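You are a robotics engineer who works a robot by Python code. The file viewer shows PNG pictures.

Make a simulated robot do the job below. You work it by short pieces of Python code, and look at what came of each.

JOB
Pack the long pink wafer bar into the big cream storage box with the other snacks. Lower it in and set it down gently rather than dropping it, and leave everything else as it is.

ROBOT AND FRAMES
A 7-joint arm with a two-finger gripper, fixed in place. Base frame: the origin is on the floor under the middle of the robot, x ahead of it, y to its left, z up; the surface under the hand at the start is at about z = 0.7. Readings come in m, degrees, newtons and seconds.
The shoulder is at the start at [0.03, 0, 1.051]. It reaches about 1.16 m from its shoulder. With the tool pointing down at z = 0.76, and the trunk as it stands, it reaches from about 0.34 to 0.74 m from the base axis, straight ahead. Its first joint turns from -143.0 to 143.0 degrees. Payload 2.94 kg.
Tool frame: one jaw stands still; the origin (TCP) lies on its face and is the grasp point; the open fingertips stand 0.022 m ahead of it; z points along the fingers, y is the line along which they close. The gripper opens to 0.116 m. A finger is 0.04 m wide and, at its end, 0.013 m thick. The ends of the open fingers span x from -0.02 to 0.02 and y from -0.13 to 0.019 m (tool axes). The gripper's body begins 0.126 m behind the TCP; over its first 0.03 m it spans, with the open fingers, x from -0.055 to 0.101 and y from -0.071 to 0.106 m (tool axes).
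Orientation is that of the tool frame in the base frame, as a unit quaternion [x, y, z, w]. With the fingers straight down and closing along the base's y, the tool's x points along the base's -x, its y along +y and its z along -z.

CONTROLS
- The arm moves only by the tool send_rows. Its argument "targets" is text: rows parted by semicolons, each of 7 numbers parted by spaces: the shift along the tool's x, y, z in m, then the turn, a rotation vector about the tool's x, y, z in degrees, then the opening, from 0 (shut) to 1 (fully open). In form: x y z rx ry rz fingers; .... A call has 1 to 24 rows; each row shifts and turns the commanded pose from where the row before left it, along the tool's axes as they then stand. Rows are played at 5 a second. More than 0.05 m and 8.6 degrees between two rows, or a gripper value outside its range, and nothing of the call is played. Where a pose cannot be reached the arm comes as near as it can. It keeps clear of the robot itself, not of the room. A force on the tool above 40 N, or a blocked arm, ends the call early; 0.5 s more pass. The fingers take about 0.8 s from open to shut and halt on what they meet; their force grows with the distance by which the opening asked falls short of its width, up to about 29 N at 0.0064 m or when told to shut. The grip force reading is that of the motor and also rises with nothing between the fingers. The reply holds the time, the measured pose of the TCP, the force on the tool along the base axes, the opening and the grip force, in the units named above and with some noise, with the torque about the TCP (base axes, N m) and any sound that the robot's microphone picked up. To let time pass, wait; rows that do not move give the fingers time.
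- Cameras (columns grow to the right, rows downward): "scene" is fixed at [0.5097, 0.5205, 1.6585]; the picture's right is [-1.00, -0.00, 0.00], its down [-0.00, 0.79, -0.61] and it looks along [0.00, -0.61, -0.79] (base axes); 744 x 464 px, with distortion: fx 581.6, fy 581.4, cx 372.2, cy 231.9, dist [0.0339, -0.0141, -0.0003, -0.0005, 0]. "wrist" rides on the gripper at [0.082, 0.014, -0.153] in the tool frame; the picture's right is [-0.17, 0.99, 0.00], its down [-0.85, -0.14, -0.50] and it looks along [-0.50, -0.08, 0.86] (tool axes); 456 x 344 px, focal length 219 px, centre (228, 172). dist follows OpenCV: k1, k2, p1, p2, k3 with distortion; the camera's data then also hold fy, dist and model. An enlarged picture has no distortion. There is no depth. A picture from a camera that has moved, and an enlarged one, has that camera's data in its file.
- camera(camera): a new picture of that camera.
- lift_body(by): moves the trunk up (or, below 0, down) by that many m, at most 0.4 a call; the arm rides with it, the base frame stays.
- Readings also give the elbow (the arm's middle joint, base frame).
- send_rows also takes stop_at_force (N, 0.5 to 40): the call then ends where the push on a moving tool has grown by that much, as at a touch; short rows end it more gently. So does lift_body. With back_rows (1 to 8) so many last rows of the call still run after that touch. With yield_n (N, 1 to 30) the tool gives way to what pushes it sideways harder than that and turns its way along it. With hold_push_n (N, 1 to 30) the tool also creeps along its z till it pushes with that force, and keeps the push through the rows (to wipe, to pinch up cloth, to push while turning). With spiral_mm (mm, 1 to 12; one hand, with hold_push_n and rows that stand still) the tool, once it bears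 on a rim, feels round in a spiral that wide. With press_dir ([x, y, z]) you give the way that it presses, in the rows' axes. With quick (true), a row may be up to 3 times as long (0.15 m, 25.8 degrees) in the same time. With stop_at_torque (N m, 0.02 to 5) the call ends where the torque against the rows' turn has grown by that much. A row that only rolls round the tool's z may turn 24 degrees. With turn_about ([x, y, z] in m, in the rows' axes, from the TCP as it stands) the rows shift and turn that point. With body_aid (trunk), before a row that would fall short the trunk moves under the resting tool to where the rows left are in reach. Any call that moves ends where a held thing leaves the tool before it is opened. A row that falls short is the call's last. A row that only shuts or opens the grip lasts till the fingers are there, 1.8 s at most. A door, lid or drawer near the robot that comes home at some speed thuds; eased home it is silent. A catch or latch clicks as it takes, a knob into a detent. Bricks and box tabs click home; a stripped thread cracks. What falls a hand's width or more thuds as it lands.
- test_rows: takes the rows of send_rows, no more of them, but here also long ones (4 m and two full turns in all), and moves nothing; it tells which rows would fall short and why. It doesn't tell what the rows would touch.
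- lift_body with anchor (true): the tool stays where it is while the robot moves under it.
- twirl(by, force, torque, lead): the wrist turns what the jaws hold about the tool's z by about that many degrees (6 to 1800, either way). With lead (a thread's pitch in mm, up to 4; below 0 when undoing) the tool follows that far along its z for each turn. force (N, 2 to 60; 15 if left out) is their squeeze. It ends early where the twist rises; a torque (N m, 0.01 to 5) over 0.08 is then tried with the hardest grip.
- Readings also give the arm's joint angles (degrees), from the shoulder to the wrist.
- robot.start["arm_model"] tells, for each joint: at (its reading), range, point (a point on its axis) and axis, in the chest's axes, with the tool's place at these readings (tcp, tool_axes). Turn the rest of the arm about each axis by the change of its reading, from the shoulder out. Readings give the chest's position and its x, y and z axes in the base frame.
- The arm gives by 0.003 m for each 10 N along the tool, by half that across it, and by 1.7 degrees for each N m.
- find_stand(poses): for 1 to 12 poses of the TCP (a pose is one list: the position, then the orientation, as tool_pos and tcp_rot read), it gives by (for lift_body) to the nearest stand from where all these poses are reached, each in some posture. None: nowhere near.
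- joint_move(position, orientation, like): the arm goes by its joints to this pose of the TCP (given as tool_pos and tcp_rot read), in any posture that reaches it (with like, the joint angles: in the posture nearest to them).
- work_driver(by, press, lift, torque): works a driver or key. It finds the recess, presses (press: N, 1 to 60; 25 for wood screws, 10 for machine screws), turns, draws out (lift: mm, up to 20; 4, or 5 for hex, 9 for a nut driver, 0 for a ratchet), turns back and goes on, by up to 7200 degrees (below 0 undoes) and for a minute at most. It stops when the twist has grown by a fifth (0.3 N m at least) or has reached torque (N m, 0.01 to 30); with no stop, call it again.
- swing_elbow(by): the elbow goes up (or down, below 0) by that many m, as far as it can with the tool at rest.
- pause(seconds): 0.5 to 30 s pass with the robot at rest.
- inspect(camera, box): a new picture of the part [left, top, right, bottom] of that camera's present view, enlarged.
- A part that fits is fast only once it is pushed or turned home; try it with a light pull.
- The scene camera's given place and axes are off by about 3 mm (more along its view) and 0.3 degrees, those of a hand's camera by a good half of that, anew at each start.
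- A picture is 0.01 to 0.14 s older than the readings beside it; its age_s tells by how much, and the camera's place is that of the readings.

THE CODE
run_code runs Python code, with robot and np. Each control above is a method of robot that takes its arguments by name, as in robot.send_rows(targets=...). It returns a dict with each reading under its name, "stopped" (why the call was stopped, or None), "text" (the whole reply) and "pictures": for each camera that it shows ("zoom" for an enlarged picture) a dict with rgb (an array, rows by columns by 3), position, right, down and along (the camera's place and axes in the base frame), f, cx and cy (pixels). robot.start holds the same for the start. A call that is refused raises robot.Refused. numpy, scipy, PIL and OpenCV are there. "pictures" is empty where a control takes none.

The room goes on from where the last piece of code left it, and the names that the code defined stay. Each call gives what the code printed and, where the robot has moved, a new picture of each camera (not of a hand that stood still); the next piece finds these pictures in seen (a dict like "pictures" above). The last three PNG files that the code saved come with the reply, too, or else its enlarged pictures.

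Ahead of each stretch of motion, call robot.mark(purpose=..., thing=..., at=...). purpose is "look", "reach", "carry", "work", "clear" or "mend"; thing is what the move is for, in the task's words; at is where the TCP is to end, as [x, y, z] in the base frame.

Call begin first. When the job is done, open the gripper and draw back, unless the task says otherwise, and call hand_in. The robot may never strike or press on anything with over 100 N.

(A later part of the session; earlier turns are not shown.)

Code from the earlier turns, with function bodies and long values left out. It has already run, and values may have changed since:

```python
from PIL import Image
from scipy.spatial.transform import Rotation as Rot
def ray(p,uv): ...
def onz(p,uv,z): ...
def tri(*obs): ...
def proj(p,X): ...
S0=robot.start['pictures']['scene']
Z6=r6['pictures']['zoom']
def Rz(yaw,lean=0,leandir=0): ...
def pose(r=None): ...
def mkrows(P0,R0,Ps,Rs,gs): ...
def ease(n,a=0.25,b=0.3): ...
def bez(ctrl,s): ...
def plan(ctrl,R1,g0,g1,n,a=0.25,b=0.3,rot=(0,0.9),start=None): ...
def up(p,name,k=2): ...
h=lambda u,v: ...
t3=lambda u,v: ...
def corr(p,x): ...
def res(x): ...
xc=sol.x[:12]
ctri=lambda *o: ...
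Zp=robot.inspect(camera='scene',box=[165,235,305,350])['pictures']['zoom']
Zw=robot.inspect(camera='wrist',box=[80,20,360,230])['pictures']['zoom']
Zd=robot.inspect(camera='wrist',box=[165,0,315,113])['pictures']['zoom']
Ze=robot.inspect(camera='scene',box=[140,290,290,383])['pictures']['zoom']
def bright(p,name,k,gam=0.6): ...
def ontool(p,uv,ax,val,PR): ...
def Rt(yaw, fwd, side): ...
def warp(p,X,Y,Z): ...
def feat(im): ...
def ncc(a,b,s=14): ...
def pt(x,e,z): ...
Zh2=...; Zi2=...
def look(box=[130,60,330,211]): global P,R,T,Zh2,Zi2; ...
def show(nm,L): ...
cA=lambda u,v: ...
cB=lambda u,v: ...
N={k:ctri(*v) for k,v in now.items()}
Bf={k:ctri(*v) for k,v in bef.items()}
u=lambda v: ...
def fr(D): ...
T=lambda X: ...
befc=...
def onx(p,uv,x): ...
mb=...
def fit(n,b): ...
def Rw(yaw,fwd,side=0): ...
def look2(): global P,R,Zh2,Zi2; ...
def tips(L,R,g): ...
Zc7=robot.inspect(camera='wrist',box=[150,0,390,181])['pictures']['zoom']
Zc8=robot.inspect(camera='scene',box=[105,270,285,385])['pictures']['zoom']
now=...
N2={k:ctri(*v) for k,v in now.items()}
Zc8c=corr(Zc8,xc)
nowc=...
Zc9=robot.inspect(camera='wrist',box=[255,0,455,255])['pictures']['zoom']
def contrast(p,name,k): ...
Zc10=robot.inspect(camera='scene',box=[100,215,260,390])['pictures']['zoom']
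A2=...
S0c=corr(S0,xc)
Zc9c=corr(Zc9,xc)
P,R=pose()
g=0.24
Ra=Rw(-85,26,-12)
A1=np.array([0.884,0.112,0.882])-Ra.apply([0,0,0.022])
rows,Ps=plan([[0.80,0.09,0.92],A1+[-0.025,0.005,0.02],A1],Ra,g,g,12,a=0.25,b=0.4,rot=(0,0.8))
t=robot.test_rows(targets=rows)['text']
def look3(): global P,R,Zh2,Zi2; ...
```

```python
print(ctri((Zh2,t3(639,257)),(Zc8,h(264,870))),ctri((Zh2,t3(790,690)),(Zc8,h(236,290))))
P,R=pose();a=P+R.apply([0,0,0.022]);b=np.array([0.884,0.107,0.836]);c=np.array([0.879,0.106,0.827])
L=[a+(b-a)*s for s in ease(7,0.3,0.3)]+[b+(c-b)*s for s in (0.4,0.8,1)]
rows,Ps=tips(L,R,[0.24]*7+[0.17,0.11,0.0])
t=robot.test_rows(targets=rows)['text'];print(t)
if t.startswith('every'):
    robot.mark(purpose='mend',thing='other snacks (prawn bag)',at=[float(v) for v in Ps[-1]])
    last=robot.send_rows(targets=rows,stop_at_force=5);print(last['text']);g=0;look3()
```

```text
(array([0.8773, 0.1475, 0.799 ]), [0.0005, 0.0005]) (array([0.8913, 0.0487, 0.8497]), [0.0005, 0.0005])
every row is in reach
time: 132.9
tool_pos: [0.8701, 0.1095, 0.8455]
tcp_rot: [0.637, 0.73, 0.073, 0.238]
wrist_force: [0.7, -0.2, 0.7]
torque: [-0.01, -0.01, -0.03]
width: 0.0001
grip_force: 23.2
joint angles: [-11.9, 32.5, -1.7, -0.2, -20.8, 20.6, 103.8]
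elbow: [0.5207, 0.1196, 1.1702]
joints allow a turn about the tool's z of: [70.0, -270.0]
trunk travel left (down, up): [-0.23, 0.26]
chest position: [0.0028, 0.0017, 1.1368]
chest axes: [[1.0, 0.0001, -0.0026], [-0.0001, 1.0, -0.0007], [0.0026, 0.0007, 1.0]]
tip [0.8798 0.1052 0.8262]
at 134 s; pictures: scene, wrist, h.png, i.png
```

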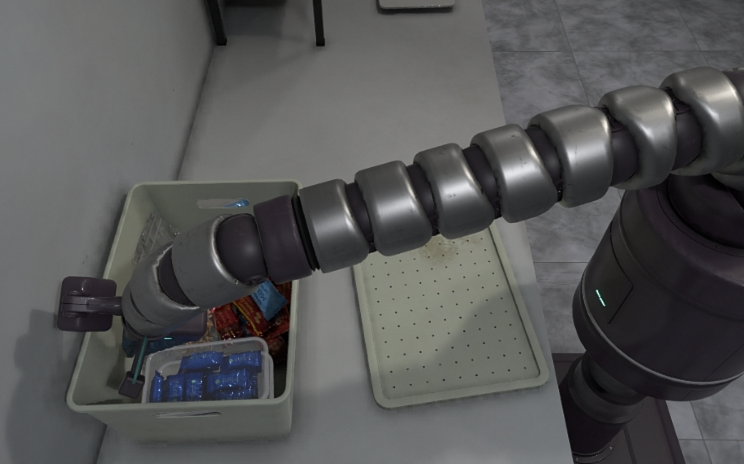

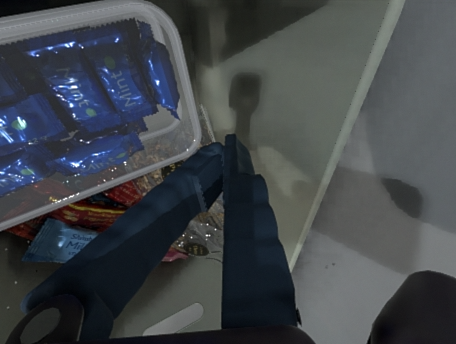

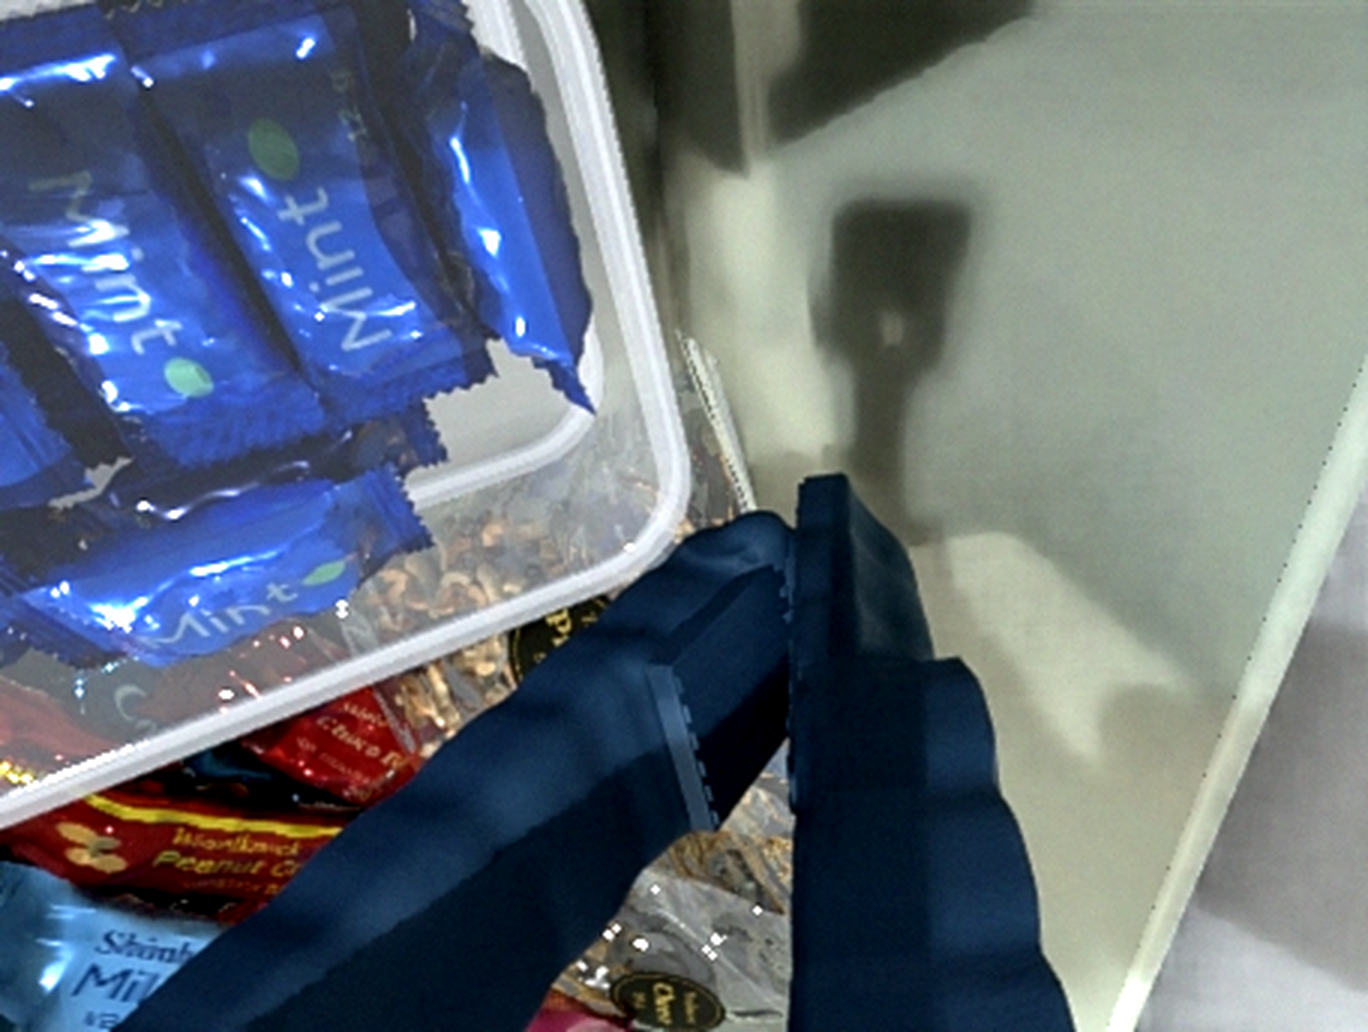

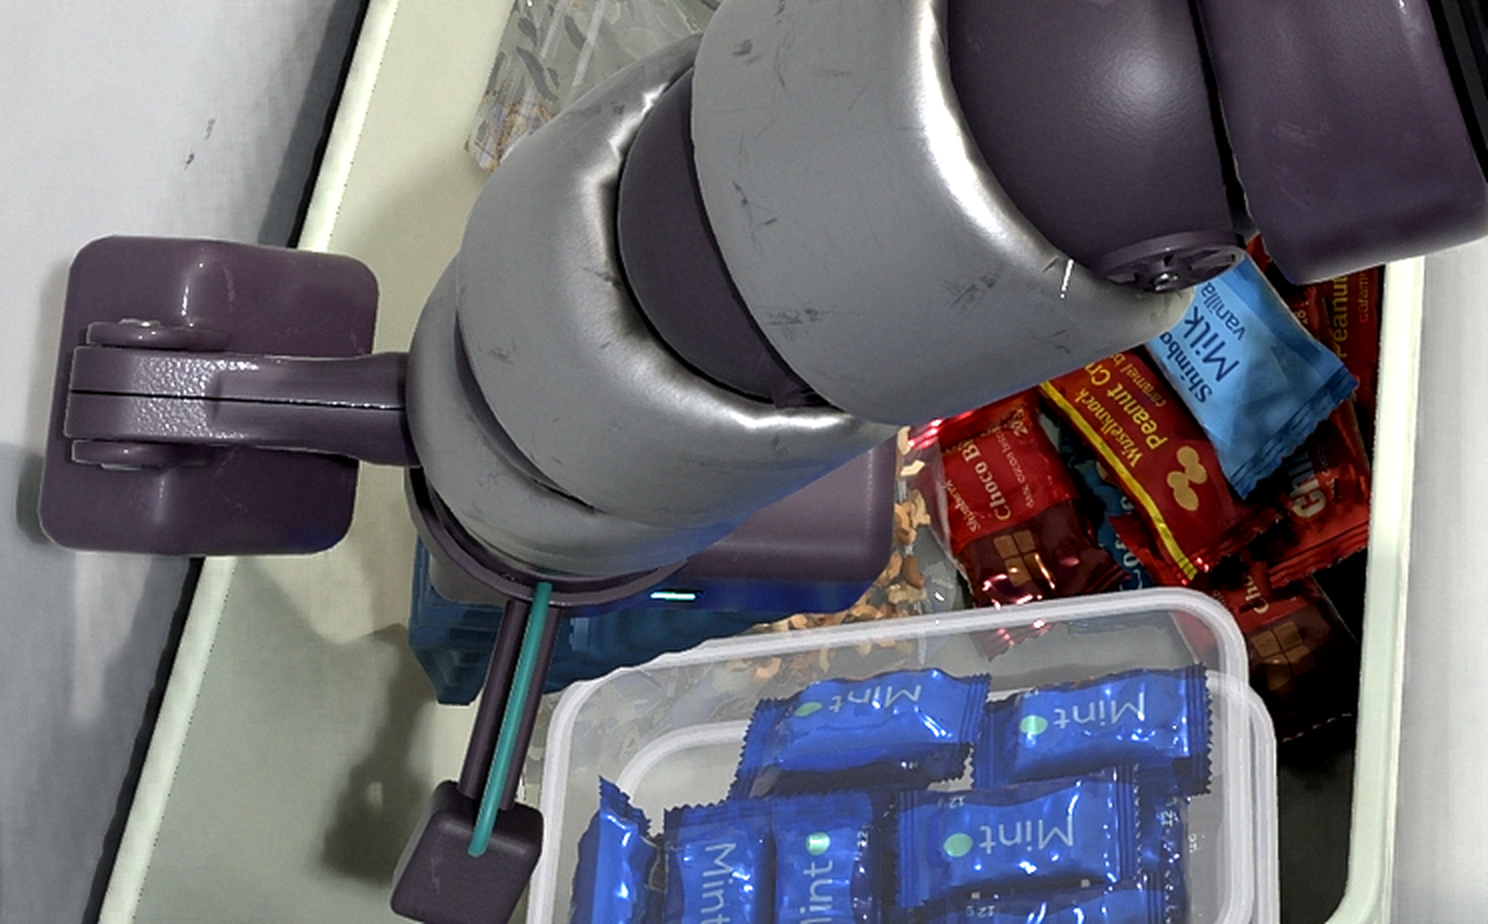

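```python
P,R=pose();Rb=Rw(-84,26,4)
B1=np.array([0.881,0.058,0.837])-Rb.apply([0,0,0.022])
rows,Ps=plan([(P+B1)/2+[0,0,0.006],B1],Rb,0,0,9,a=0.3,b=0.3,rot=(0,1))
t=robot.test_rows(targets=rows)['text'];print(t)
if t.startswith('every'):
    robot.mark(purpose='mend',thing='other snacks (prawn bag)',at=[float(v) for v in B1])
    last=robot.send_rows(targets=rows);print(last['text']);look3()
```

```text
max step 0.0086 2.55
every row is in reach
time: 139.7
tool_pos: [0.8727, 0.0553, 0.8571]
tcp_rot: [0.659, 0.717, 0.176, 0.144]
wrist_force: [0.5, 0.1, -0.5]
torque: [0.0, 0.05, -0.02]
width: 0.0001
grip_force: 22.5
joint angles: [0.7, 29.2, -2.4, 4.6, 2.7, 15.9, 88.0]
elbow: [0.5299, 0.0212, 1.2174]
joints allow a turn about the tool's z of: [90.0, -260.0]
trunk travel left (down, up): [-0.23, 0.26]
chest position: [0.0033, 0.0003, 1.1359]
chest axes: [[1.0, 0.0001, -0.0027], [-0.0001, 1.0, 0.0], [0.0027, 0.0, 1.0]]
tip [0.8823 0.0567 0.8374]
at 141 s; pictures: scene, wrist, h.png, i.png
```

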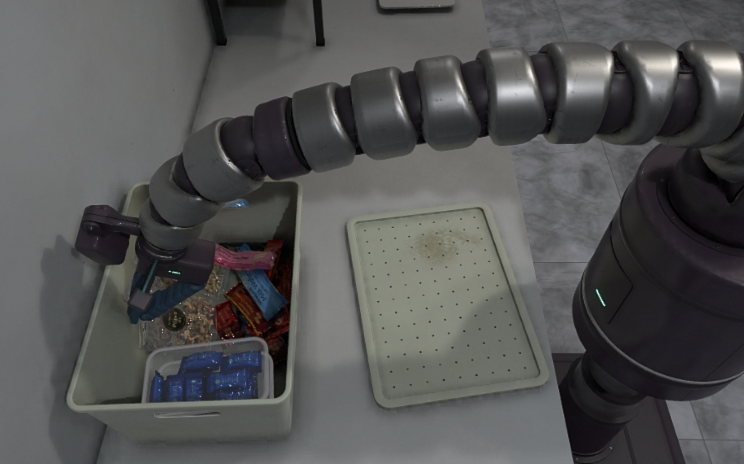

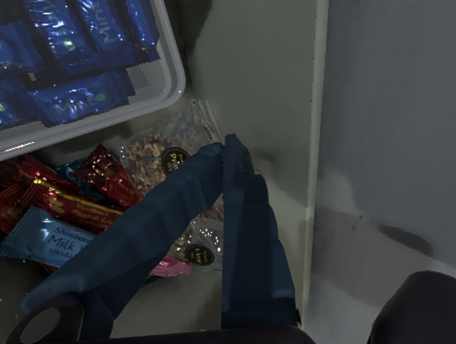

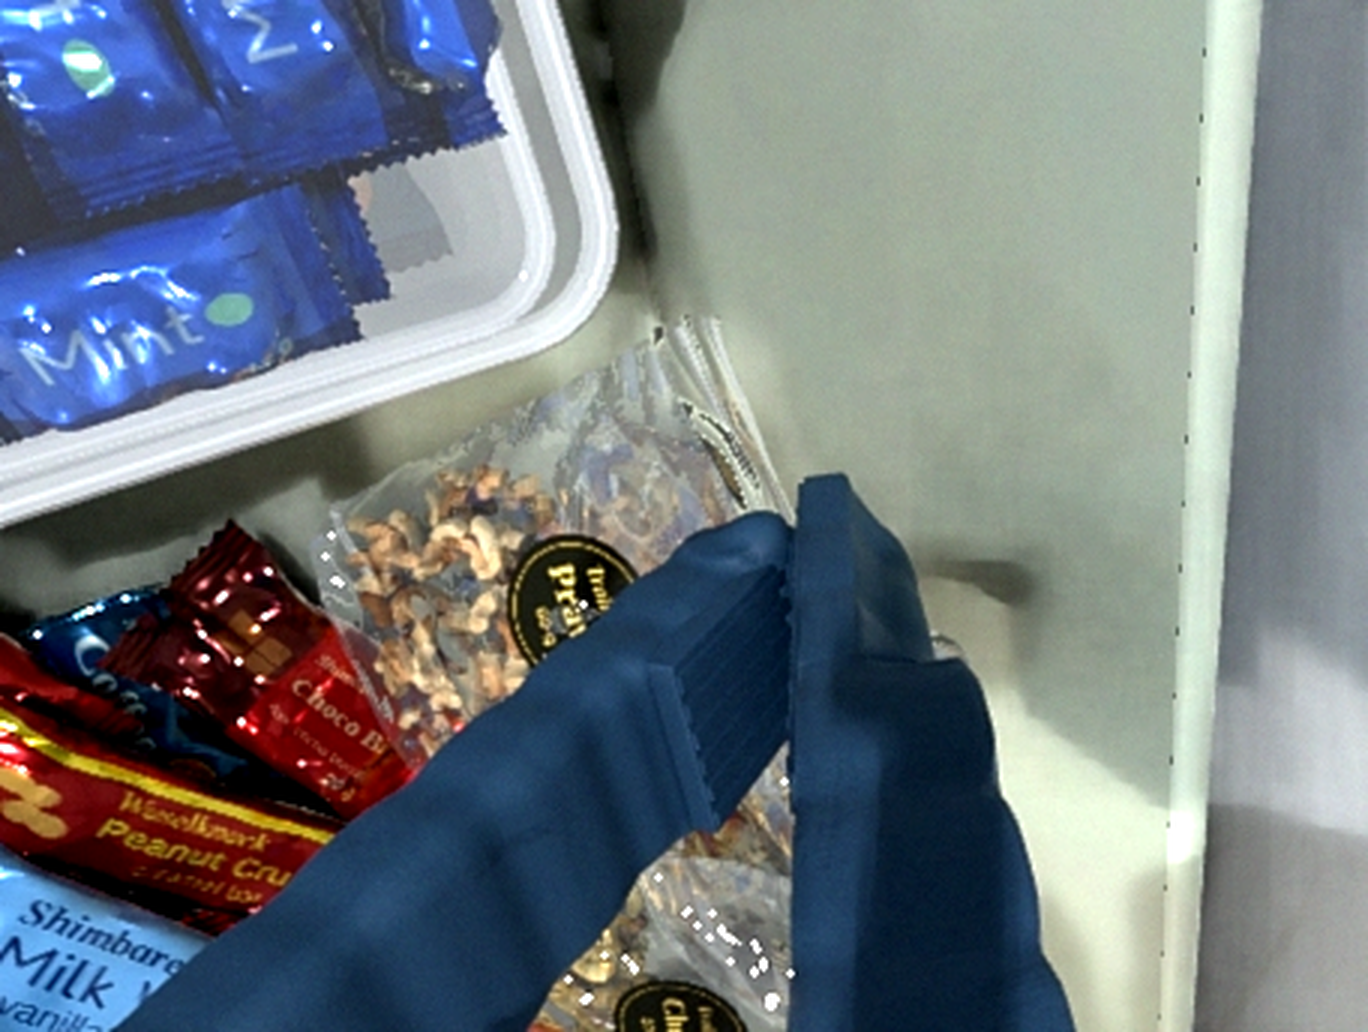

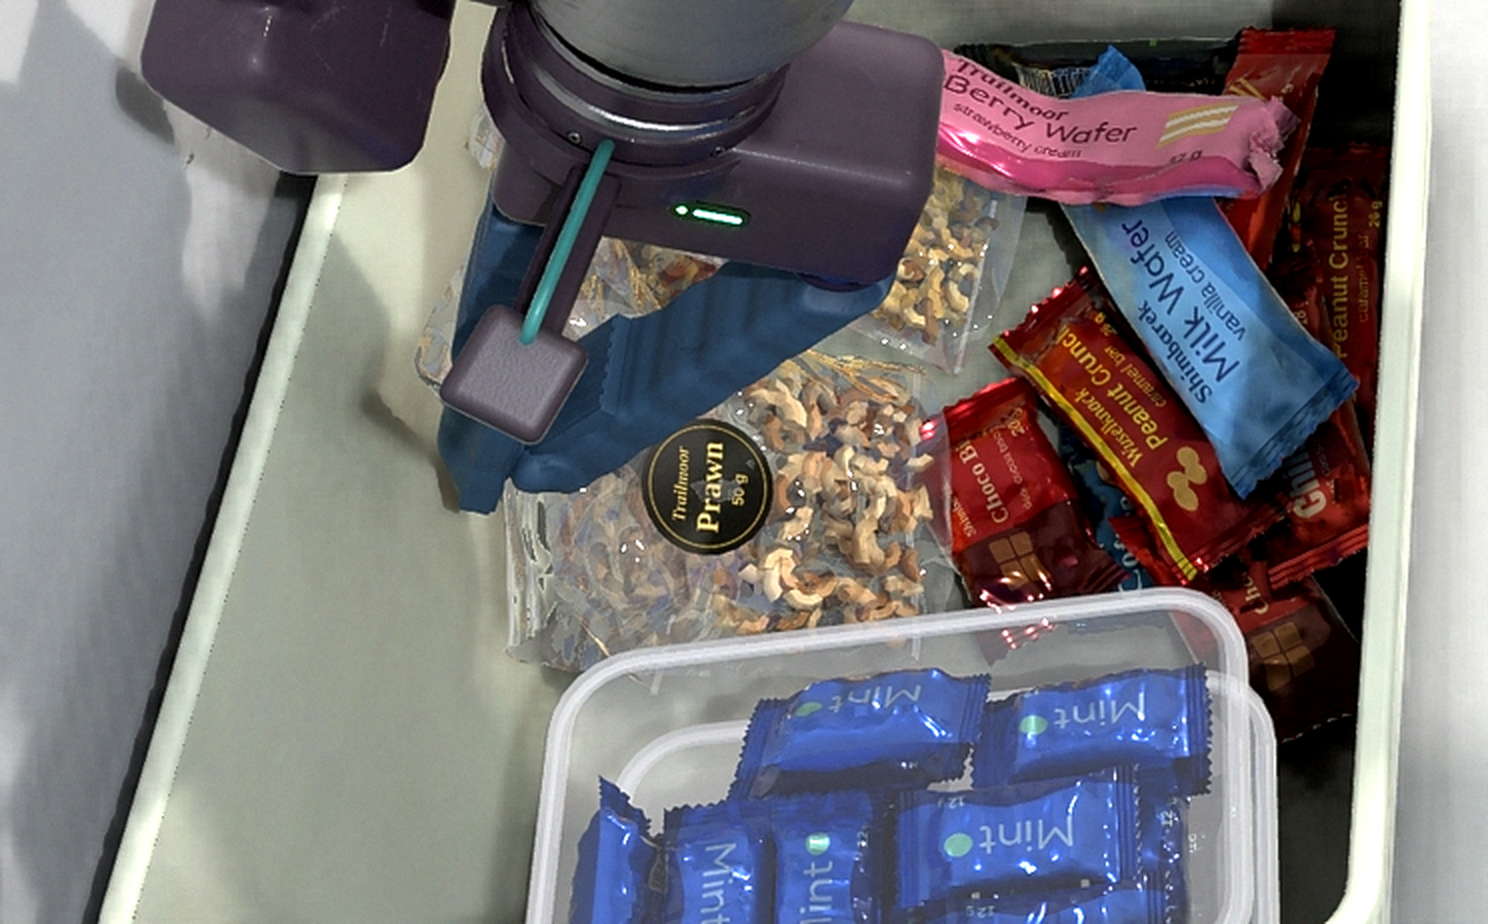

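```python
print('label',ctri((Zh2,t3(574,608)),(Zi2,h(707,486))),'topP',ctri((Zh2,t3(718,320)),(Zi2,h(505,655))),'botP',ctri((Zh2,t3(335,512)),(Zi2,h(916,660))))
P,R=pose();Rb=Rw(-78,26,15)
B2=np.array([0.885,0.022,0.843])-Rb.apply([0,0,0.022])
rows,Ps=plan([(P+B2)/2+[0,0,0.008],B2],Rb,0,0,9,a=0.3,b=0.4,rot=(0,1))
t=robot.test_rows(targets=rows)['text'];print(t,[(B2+Rb.apply(v)).round(3) for v in ([-0.03,0.106,-0.16],[0,0.019,0.022],[-0.02,0.01,0.022])])
if t.startswith('every'):
    robot.mark(purpose='mend',thing='other snacks (prawn bag)',at=[float(v) for v in B2])
    last=robot.send_rows(targets=rows);print(last['text']);look3()
```

```text
label (array([0.8458, 0.0366, 0.7836]), [0.0015, 0.0015]) topP (array([0.8835, 0.0994, 0.8032]), [0.0011, 0.0011]) botP (array([0.7996, 0.05  , 0.7004]), [0.0004, 0.0004])
max step 0.0068 1.7
every row is in reach [array([ 0.904, -0.04 ,  1.046]), array([0.902, 0.024, 0.852]), array([0.898, 0.004, 0.844])]
time: 143.2
tool_pos: [0.8758, 0.0188, 0.862]
tcp_rot: [0.632, 0.733, 0.235, 0.093]
wrist_force: [0.4, -0.9, -0.4]
torque: [0.0, -0.02, 0.0]
width: 0.0001
grip_force: 21.9
joint angles: [11.1, 30.1, -4.5, 3.1, 17.8, 17.4, 71.5]
elbow: [0.529, -0.0505, 1.2068]
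joints allow a turn about the tool's z of: [110.0, -250.0]
trunk travel left (down, up): [-0.23, 0.26]
chest position: [0.0034, -0.0001, 1.1359]
chest axes: [[1.0, 0.0001, -0.0028], [-0.0001, 1.0, 0.0004], [0.0028, -0.0004, 1.0]]
stopped in row 8: the held thing left the tool; the commanded pose is now the measured one
tip [0.8853 0.0238 0.8428]
at 143 s; pictures: scene, wrist, h.png, i.png
```

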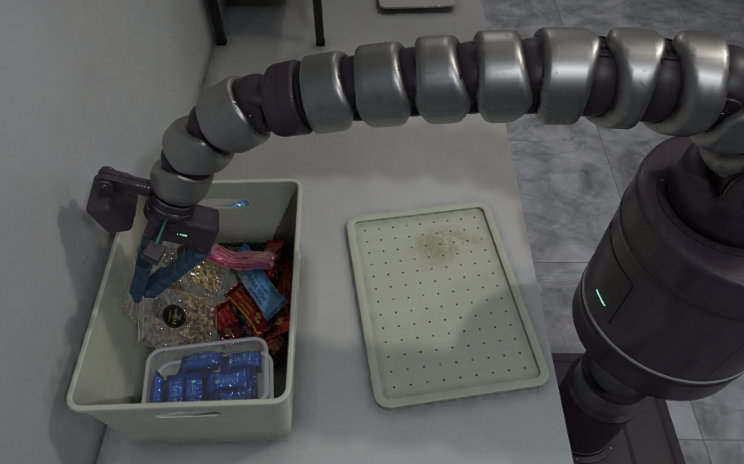

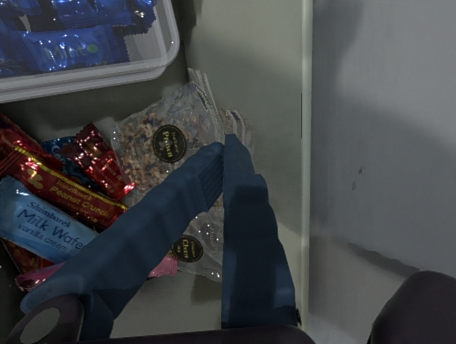

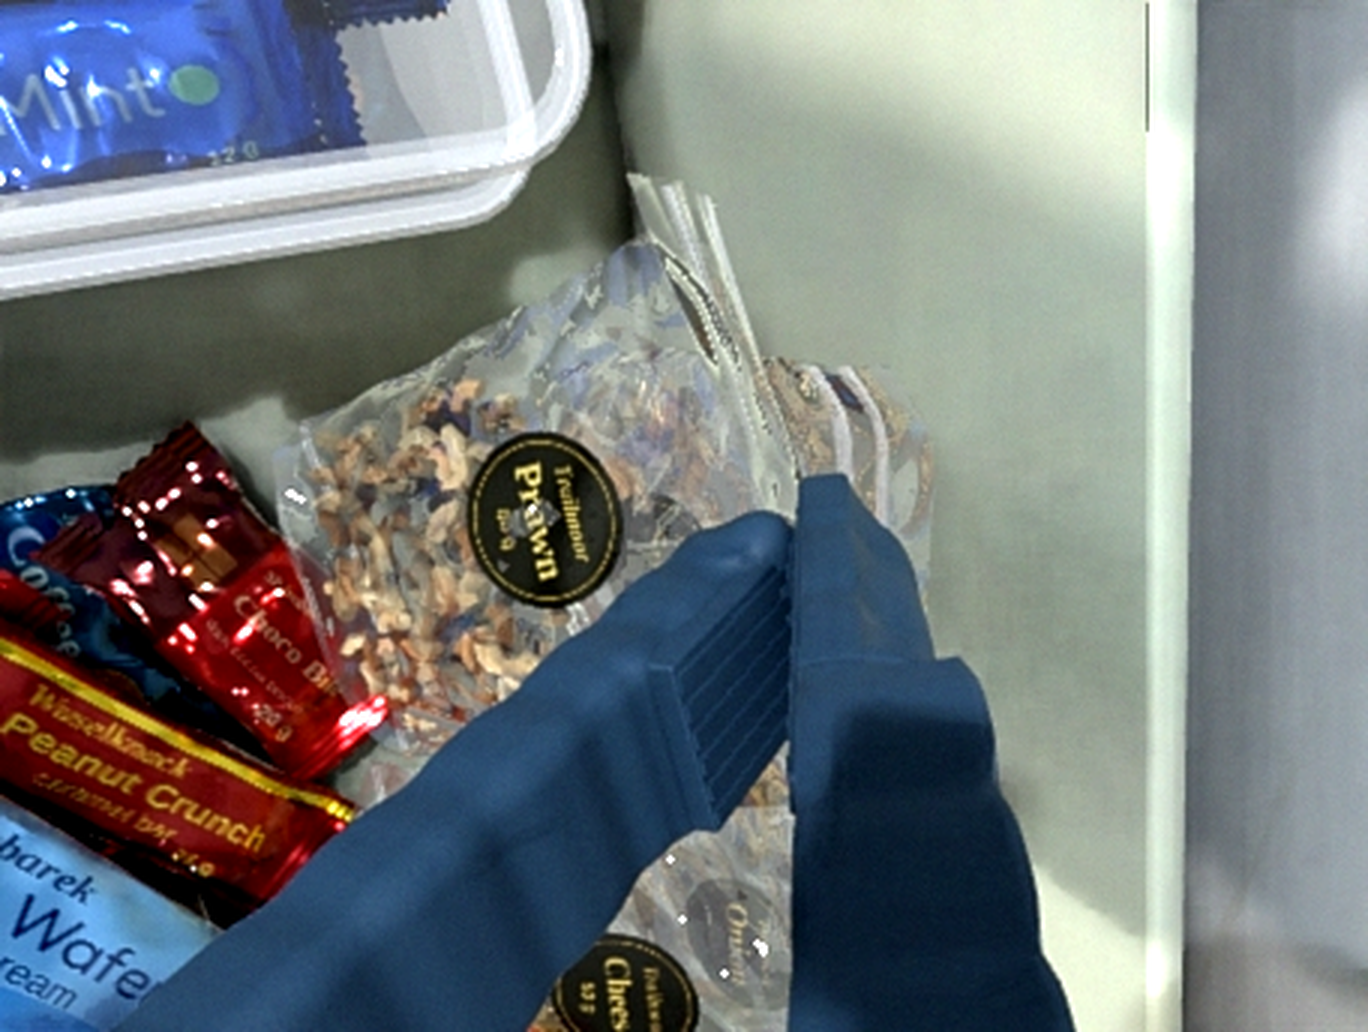

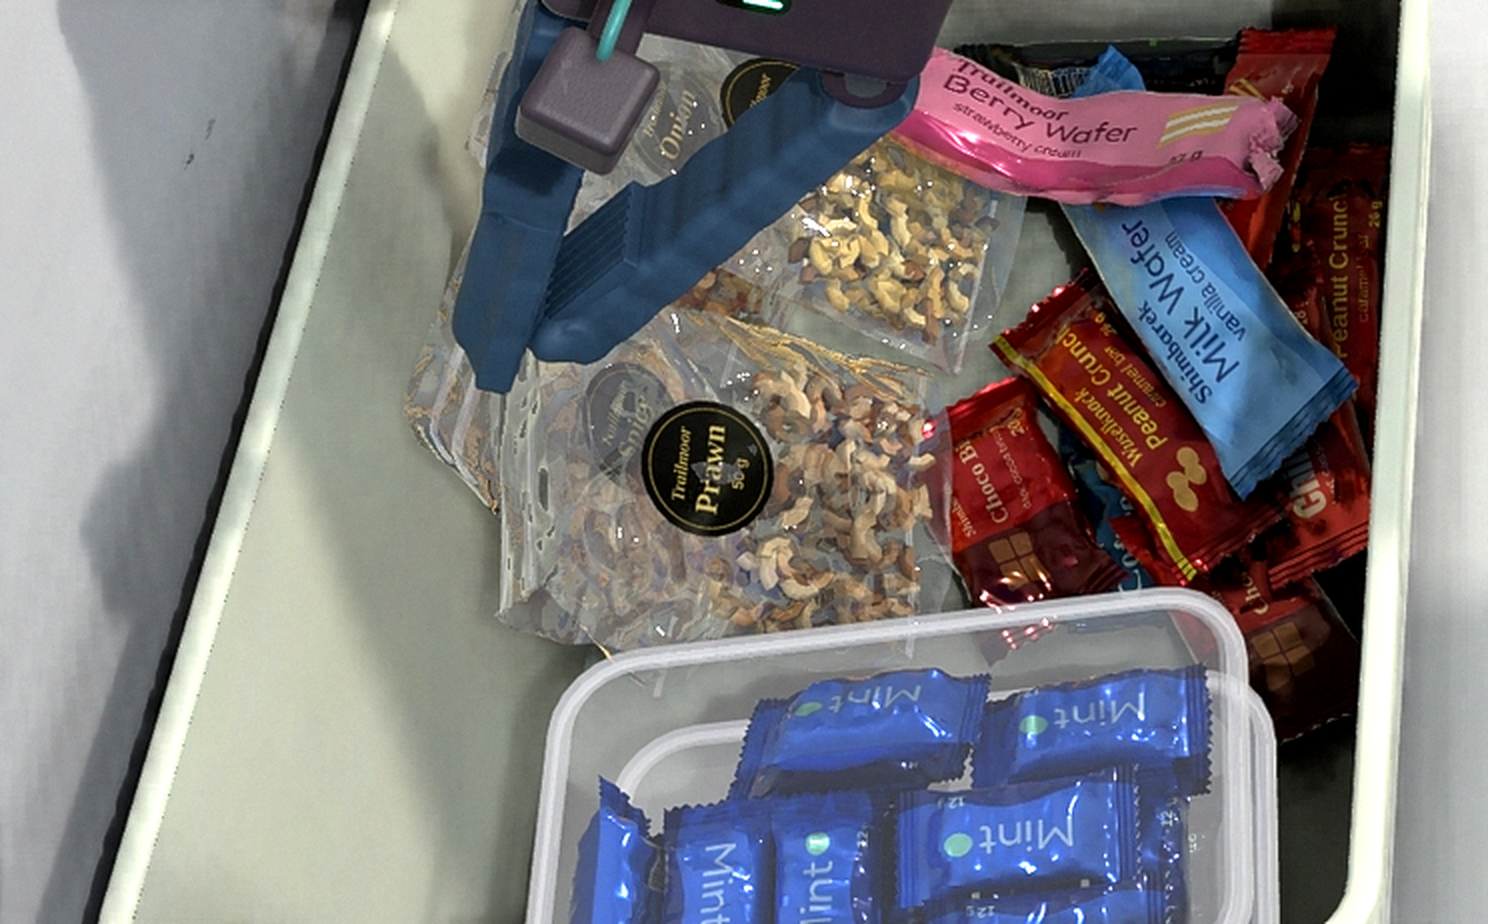

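```python
P,R=pose();Re=Rw(-60,6,0);Pe=np.array([0.735,0.0,1.02])
rows,Ps=plan([P+[-0.03,-0.005,0.09],Pe+[0.05,0,-0.015],Pe],Re,0.12,1.0,14,a=0.35,b=0.35,rot=(0.2,1))
t=robot.test_rows(targets=rows)['text'];print(t)
if t.startswith('every'):
    robot.mark(purpose='clear',thing='big cream storage box',at=[float(v) for v in Pe])
    last=robot.send_rows(targets=rows);print(last['text'])
    Zf1=robot.inspect(camera='wrist',box=[165,45,360,192])['pictures']['zoom'];contrast(Zf1,'a.png',3)
    Zf2=robot.inspect(camera='scene',box=[110,210,310,360])['pictures']['zoom'];contrast(Zf2,'b.png',2);contrast(Z6,'c.png',2)
```

```text
max step 0.0242 4.49
every row is in reach
time: 147.3
tool_pos: [0.7344, 0.0019, 1.02]
tcp_rot: [0.499, 0.865, 0.025, 0.044]
wrist_force: [0.1, 1.5, -0.3]
torque: [0.0, -0.04, 0.03]
width: 0.1143
grip_force: 0.0
joint angles: [13.3, 21.3, -9.2, 6.7, 7.6, 27.4, 62.9]
elbow: [0.4812, -0.011, 1.3779]
joints allow a turn about the tool's z of: [110.0, -240.0]
trunk travel left (down, up): [-0.23, 0.26]
chest position: [0.0031, 0.0002, 1.1359]
chest axes: [[1.0, 0.0, -0.0025], [0.0, 1.0, 0.0001], [0.0025, -0.0001, 1.0]]
at 147 s; pictures: scene, wrist, a.png, b.png, c.png
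```

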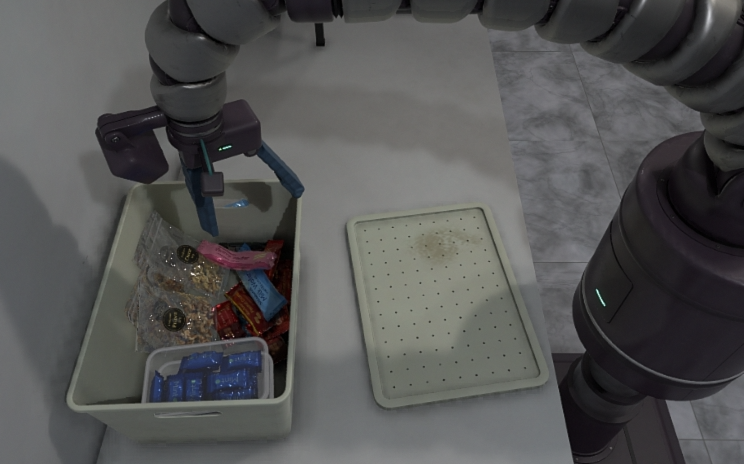

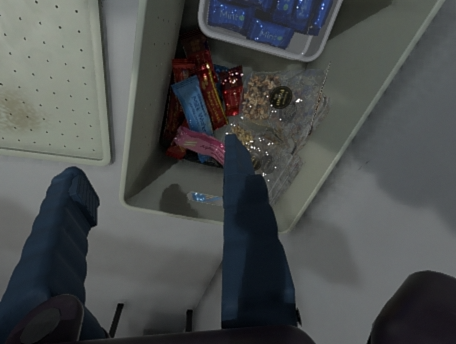

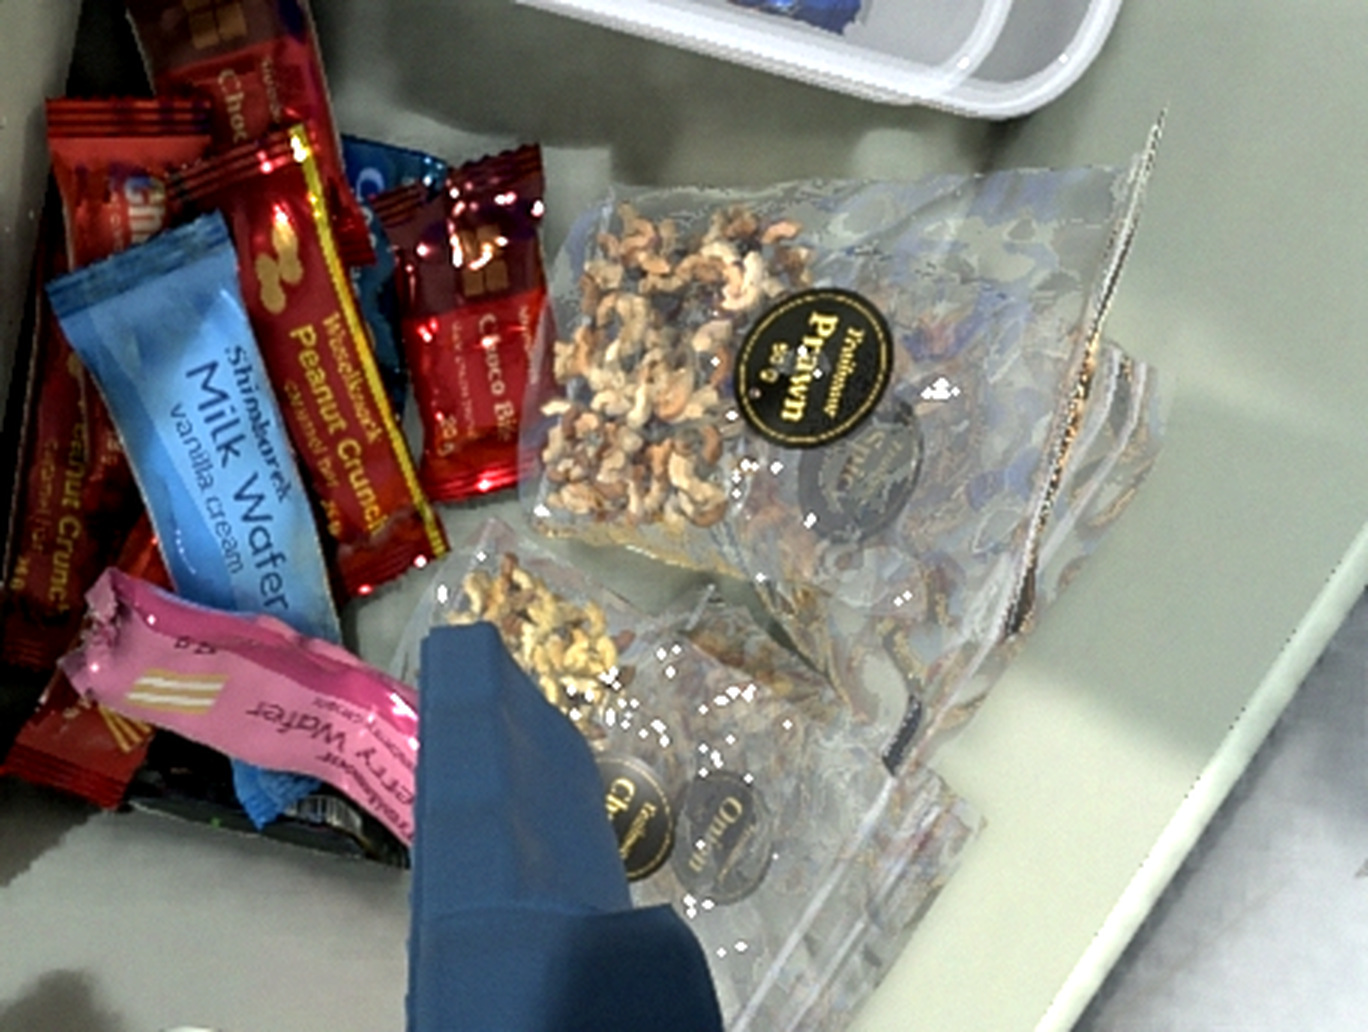

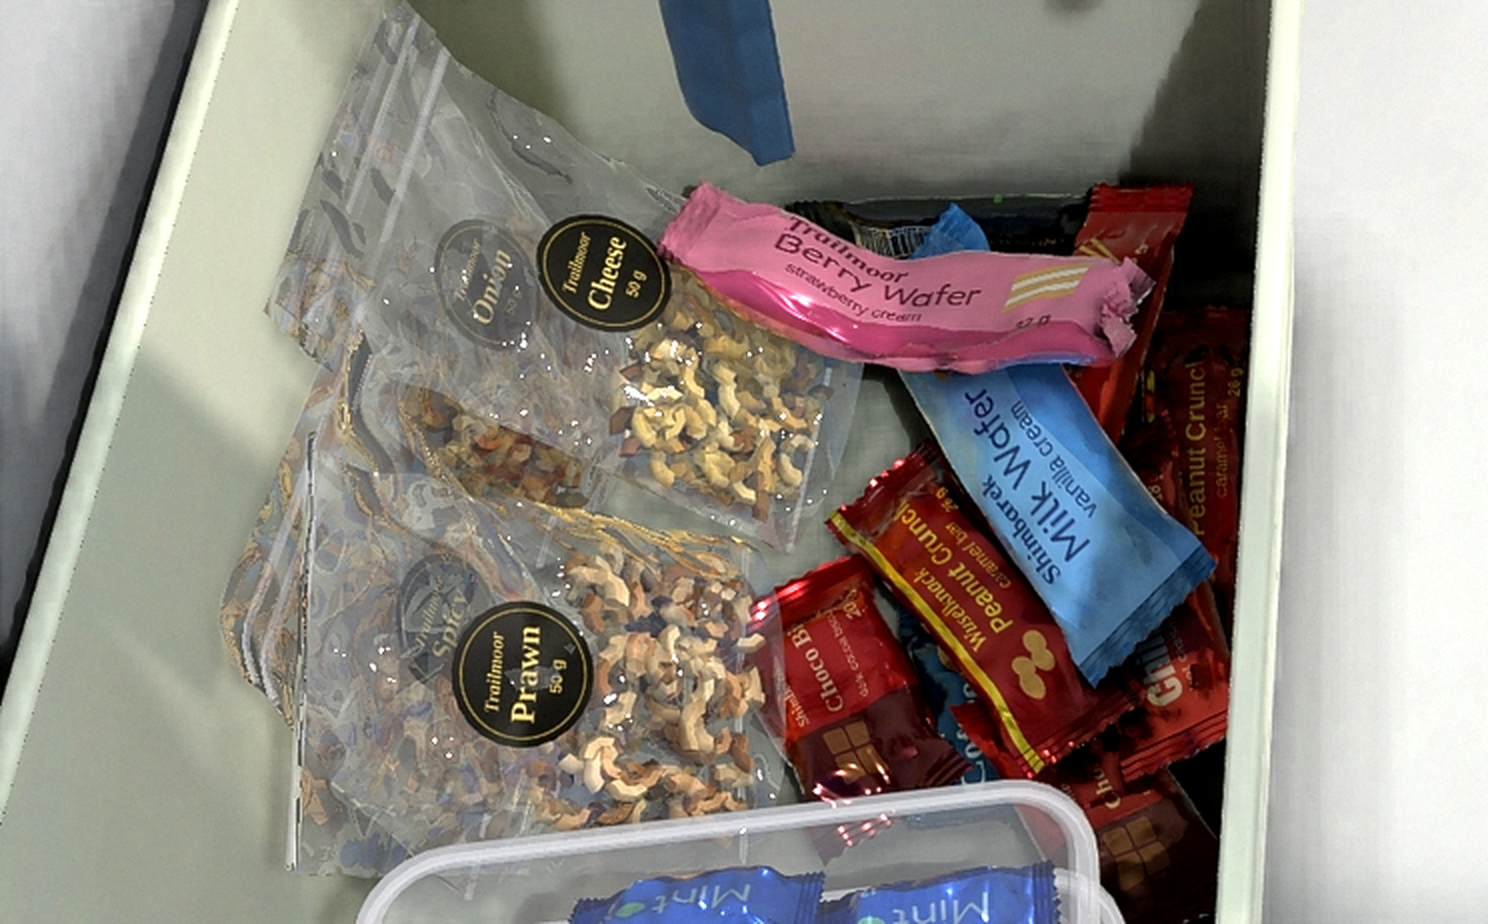

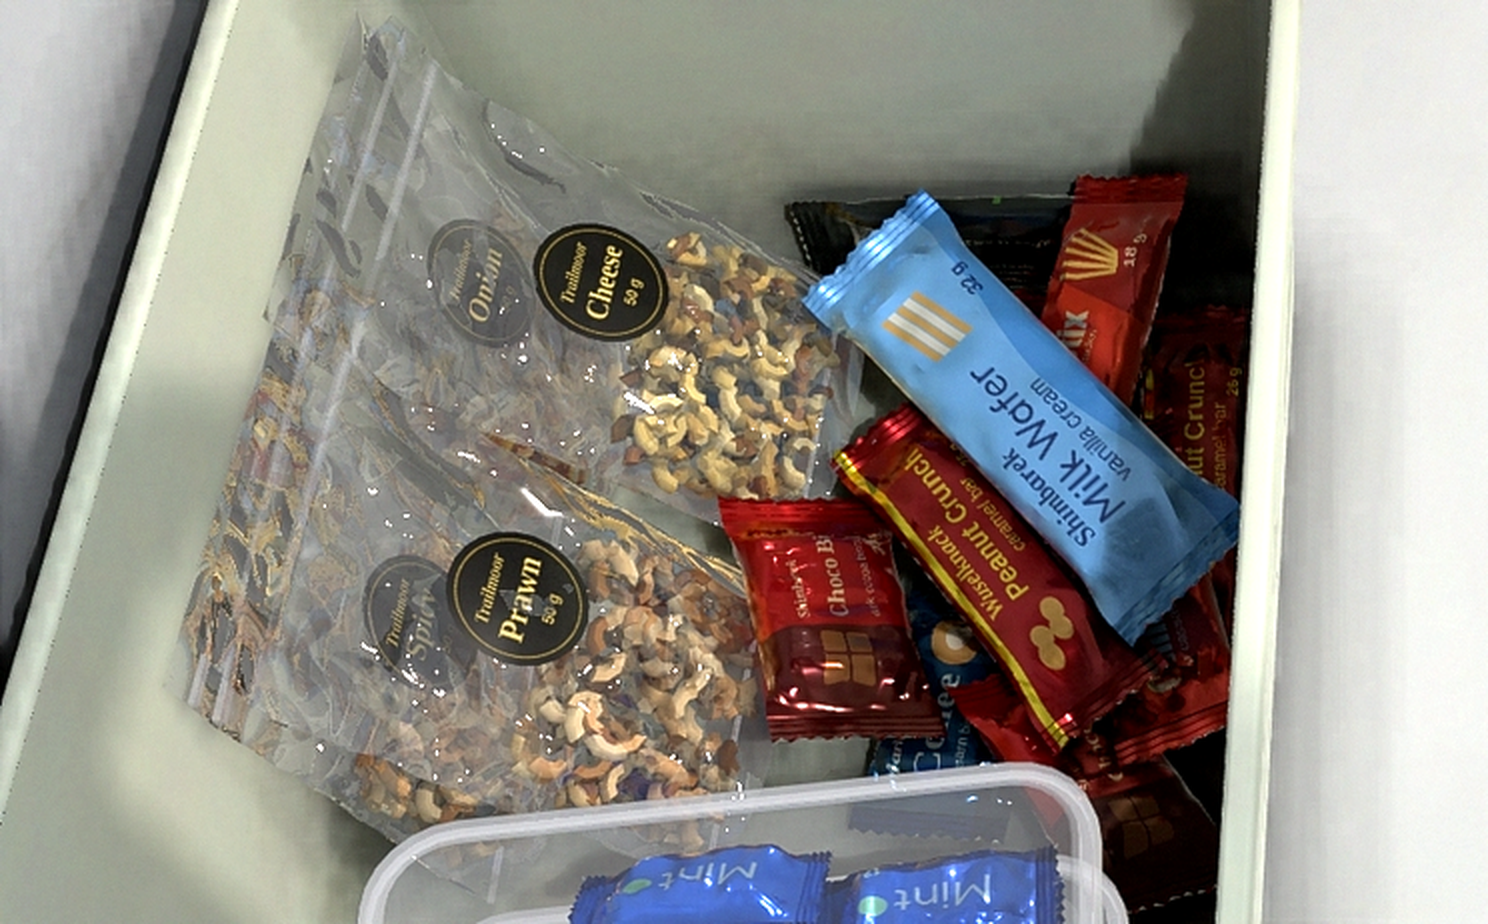

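```python
pn=dict(label=[(Zf1,t3(814,367)),(Zf2,h(523,674))],P=[(Zf1,t3(812,316)),(Zf2,h(534,720))],n=[(Zf1,t3(782,420)),(Zf2,h(541,627))],topP=[(Zf1,t3(1166,106)),(Zf2,h(290,868))],topM=[(Zf1,t3(1015,632)),(Zf2,h(315,428))],botP=[(Zf1,t3(613,187)),(Zf2,h(742,865))],spicy=[(Zf1,t3(861,470)),(Zf2,h(442,618))])
Np={k:ctri(*v) for k,v in pn.items()}
for k in Np:print(k,Np[k])
B_=np.array([Bf['label'][0],Bf['P'][0],Bf['n'][0],Bf['topP'][0],[0.9115,-0.038,0.846],[0.80,0.048,0.703]]);A_=np.array([Np[k][0] for k in ('label','P','n','topP','topM','botP')])
r_,e_=Rot.align_vectors(A_-A_.mean(0),B_-B_.mean(0));print('prawn',np.degrees(r_.as_rotvec()).round(1),np.degrees(r_.magnitude()).round(1),A_[0]-B_[0])
print('milk');mn=dict(r=[(Zf1,t3(288,603)),(Zf2,h(963,394))],M=[(Zf1,t3(187,373)),(Zf2,h(1090,543))],S=[(Zf1,t3(238,355)),(Zf2,h(1050,575))],v=[(Zf1,t3(180,412)),(Zf2,h(1086,517))],m=[(Zf1,t3(232,567)),(Zf2,h(1018,410))],c=[(Zf1,t3(219,211)),(Zf2,h(1095,689))]);fit(mn,mb)
print('peanut');fit(dict(a=[(Zf1,t3(281,260)),(Zf2,h(1030,662))],b=[(Zf1,t3(298,126)),(Zf2,h(1036,772))],c=[(Zf1,t3(441,556)),(Zf2,h(829,518))],d=[(Zf1,t3(328,512)),(Zf2,h(944,499))],P=[(Zf1,t3(302,338)),(Zf2,h(998,612))]),
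 dict(a=[(Zd,t3(58,675)),(Ze,h(1191,230))],b=[(Zd,t3(88,452)),(Ze,h(1212,412))],c=[(Zw,t3(588,532)),(Zp,h(668,392))],d=[(Zw,t3(497,510)),(Zp,h(838,402))],P=[(Zw,t3(474,328)),(Zp,h(905,567))]))
Zf3=robot.inspect(camera='wrist',box=[190,58,280,126])['pictures']['zoom'];bright(Zf3,'a.png',3,0.6)
Zf4=robot.inspect(camera='scene',box=[185,285,285,355])['pictures']['zoom'];bright(Zf4,'b.png',2,0.6)
```

```text
label (array([0.8438, 0.0381, 0.7879]), [0.0005, 0.0005])
P (array([0.8407, 0.048 , 0.78  ]), [0.0004, 0.0004])
n (array([0.8417, 0.0239, 0.7889]), [0.0006, 0.0006])
topP (array([0.8756, 0.1148, 0.8252]), [0.0004, 0.0004])
topM (array([0.8802, 0.0126, 0.8711]), [0.0004, 0.0004])
botP (array([0.7999, 0.0529, 0.7019]), [0.0003, 0.0003])
spicy (array([0.8709, 0.0184, 0.7834]), [0.0003, 0.0003])
prawn [-15.1 -11.1   5.8] 19.7 [-0.0035  0.0194 -0.0075]
milk
r (array([ 0.7437, -0.074 ,  0.7575]), [0.0004, 0.0004]) (array([ 0.7397, -0.0765,  0.7625]), [0.0001, 0.0001])
M (array([ 0.6999, -0.0225,  0.7571]), [0.0006, 0.0006]) (array([ 0.6894, -0.0311,  0.7663]), [0.0007, 0.0007])
S (array([ 0.7113, -0.015 ,  0.7518]), [0.0005, 0.0005]) (array([ 0.7002, -0.0193,  0.7664]), [0.0005, 0.0005])
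v (array([ 0.7017, -0.0327,  0.7556]), [0.0003, 0.0003]) (array([ 0.6898, -0.0386,  0.7688]), [0.0006, 0.0006])
m (array([ 0.7262, -0.0688,  0.7571]), [0.0, 0.0]) (array([ 0.7192, -0.0732,  0.7644]), [0.0005, 0.0005])
c (array([0.697 , 0.0145, 0.7374]), [0.0006, 0.0006]) (array([0.685 , 0.0102, 0.7538]), [0.0013, 0.0013])
[-8.   1.8 -5. ] 9.6 0.0059 [ 0.0094  0.005  -0.0109]
peanut
a (array([0.7151, 0.0099, 0.7449]), [0.0005, 0.0005]) (array([0.7087, 0.0038, 0.7503]), [0.0004, 0.0004])
b (array([0.7105, 0.0404, 0.7363]), [0.0001, 0.0001]) (array([0.7027, 0.0352, 0.741 ]), [0.0005, 0.0005])
c (array([ 0.7923, -0.0638,  0.7035]), [0.0004, 0.0004]) (array([ 0.7817, -0.0614,  0.7436]), [0.0001, 0.0001])
d (array([ 0.75  , -0.0527,  0.7329]), [0.0003, 0.0003]) (array([ 0.7518, -0.08  ,  0.7094]), [0.001, 0.001])
P (array([ 0.7264, -0.0067,  0.7448]), [0.0003, 0.0003]) (array([ 0.7209, -0.0103,  0.7507]), [0.0016, 0.0016])
[-31.8  52.8   8.4] 62.2 0.0387 [ 0.0057  0.008  -0.0065]
at 147 s; pictures: a.png, b.png
```

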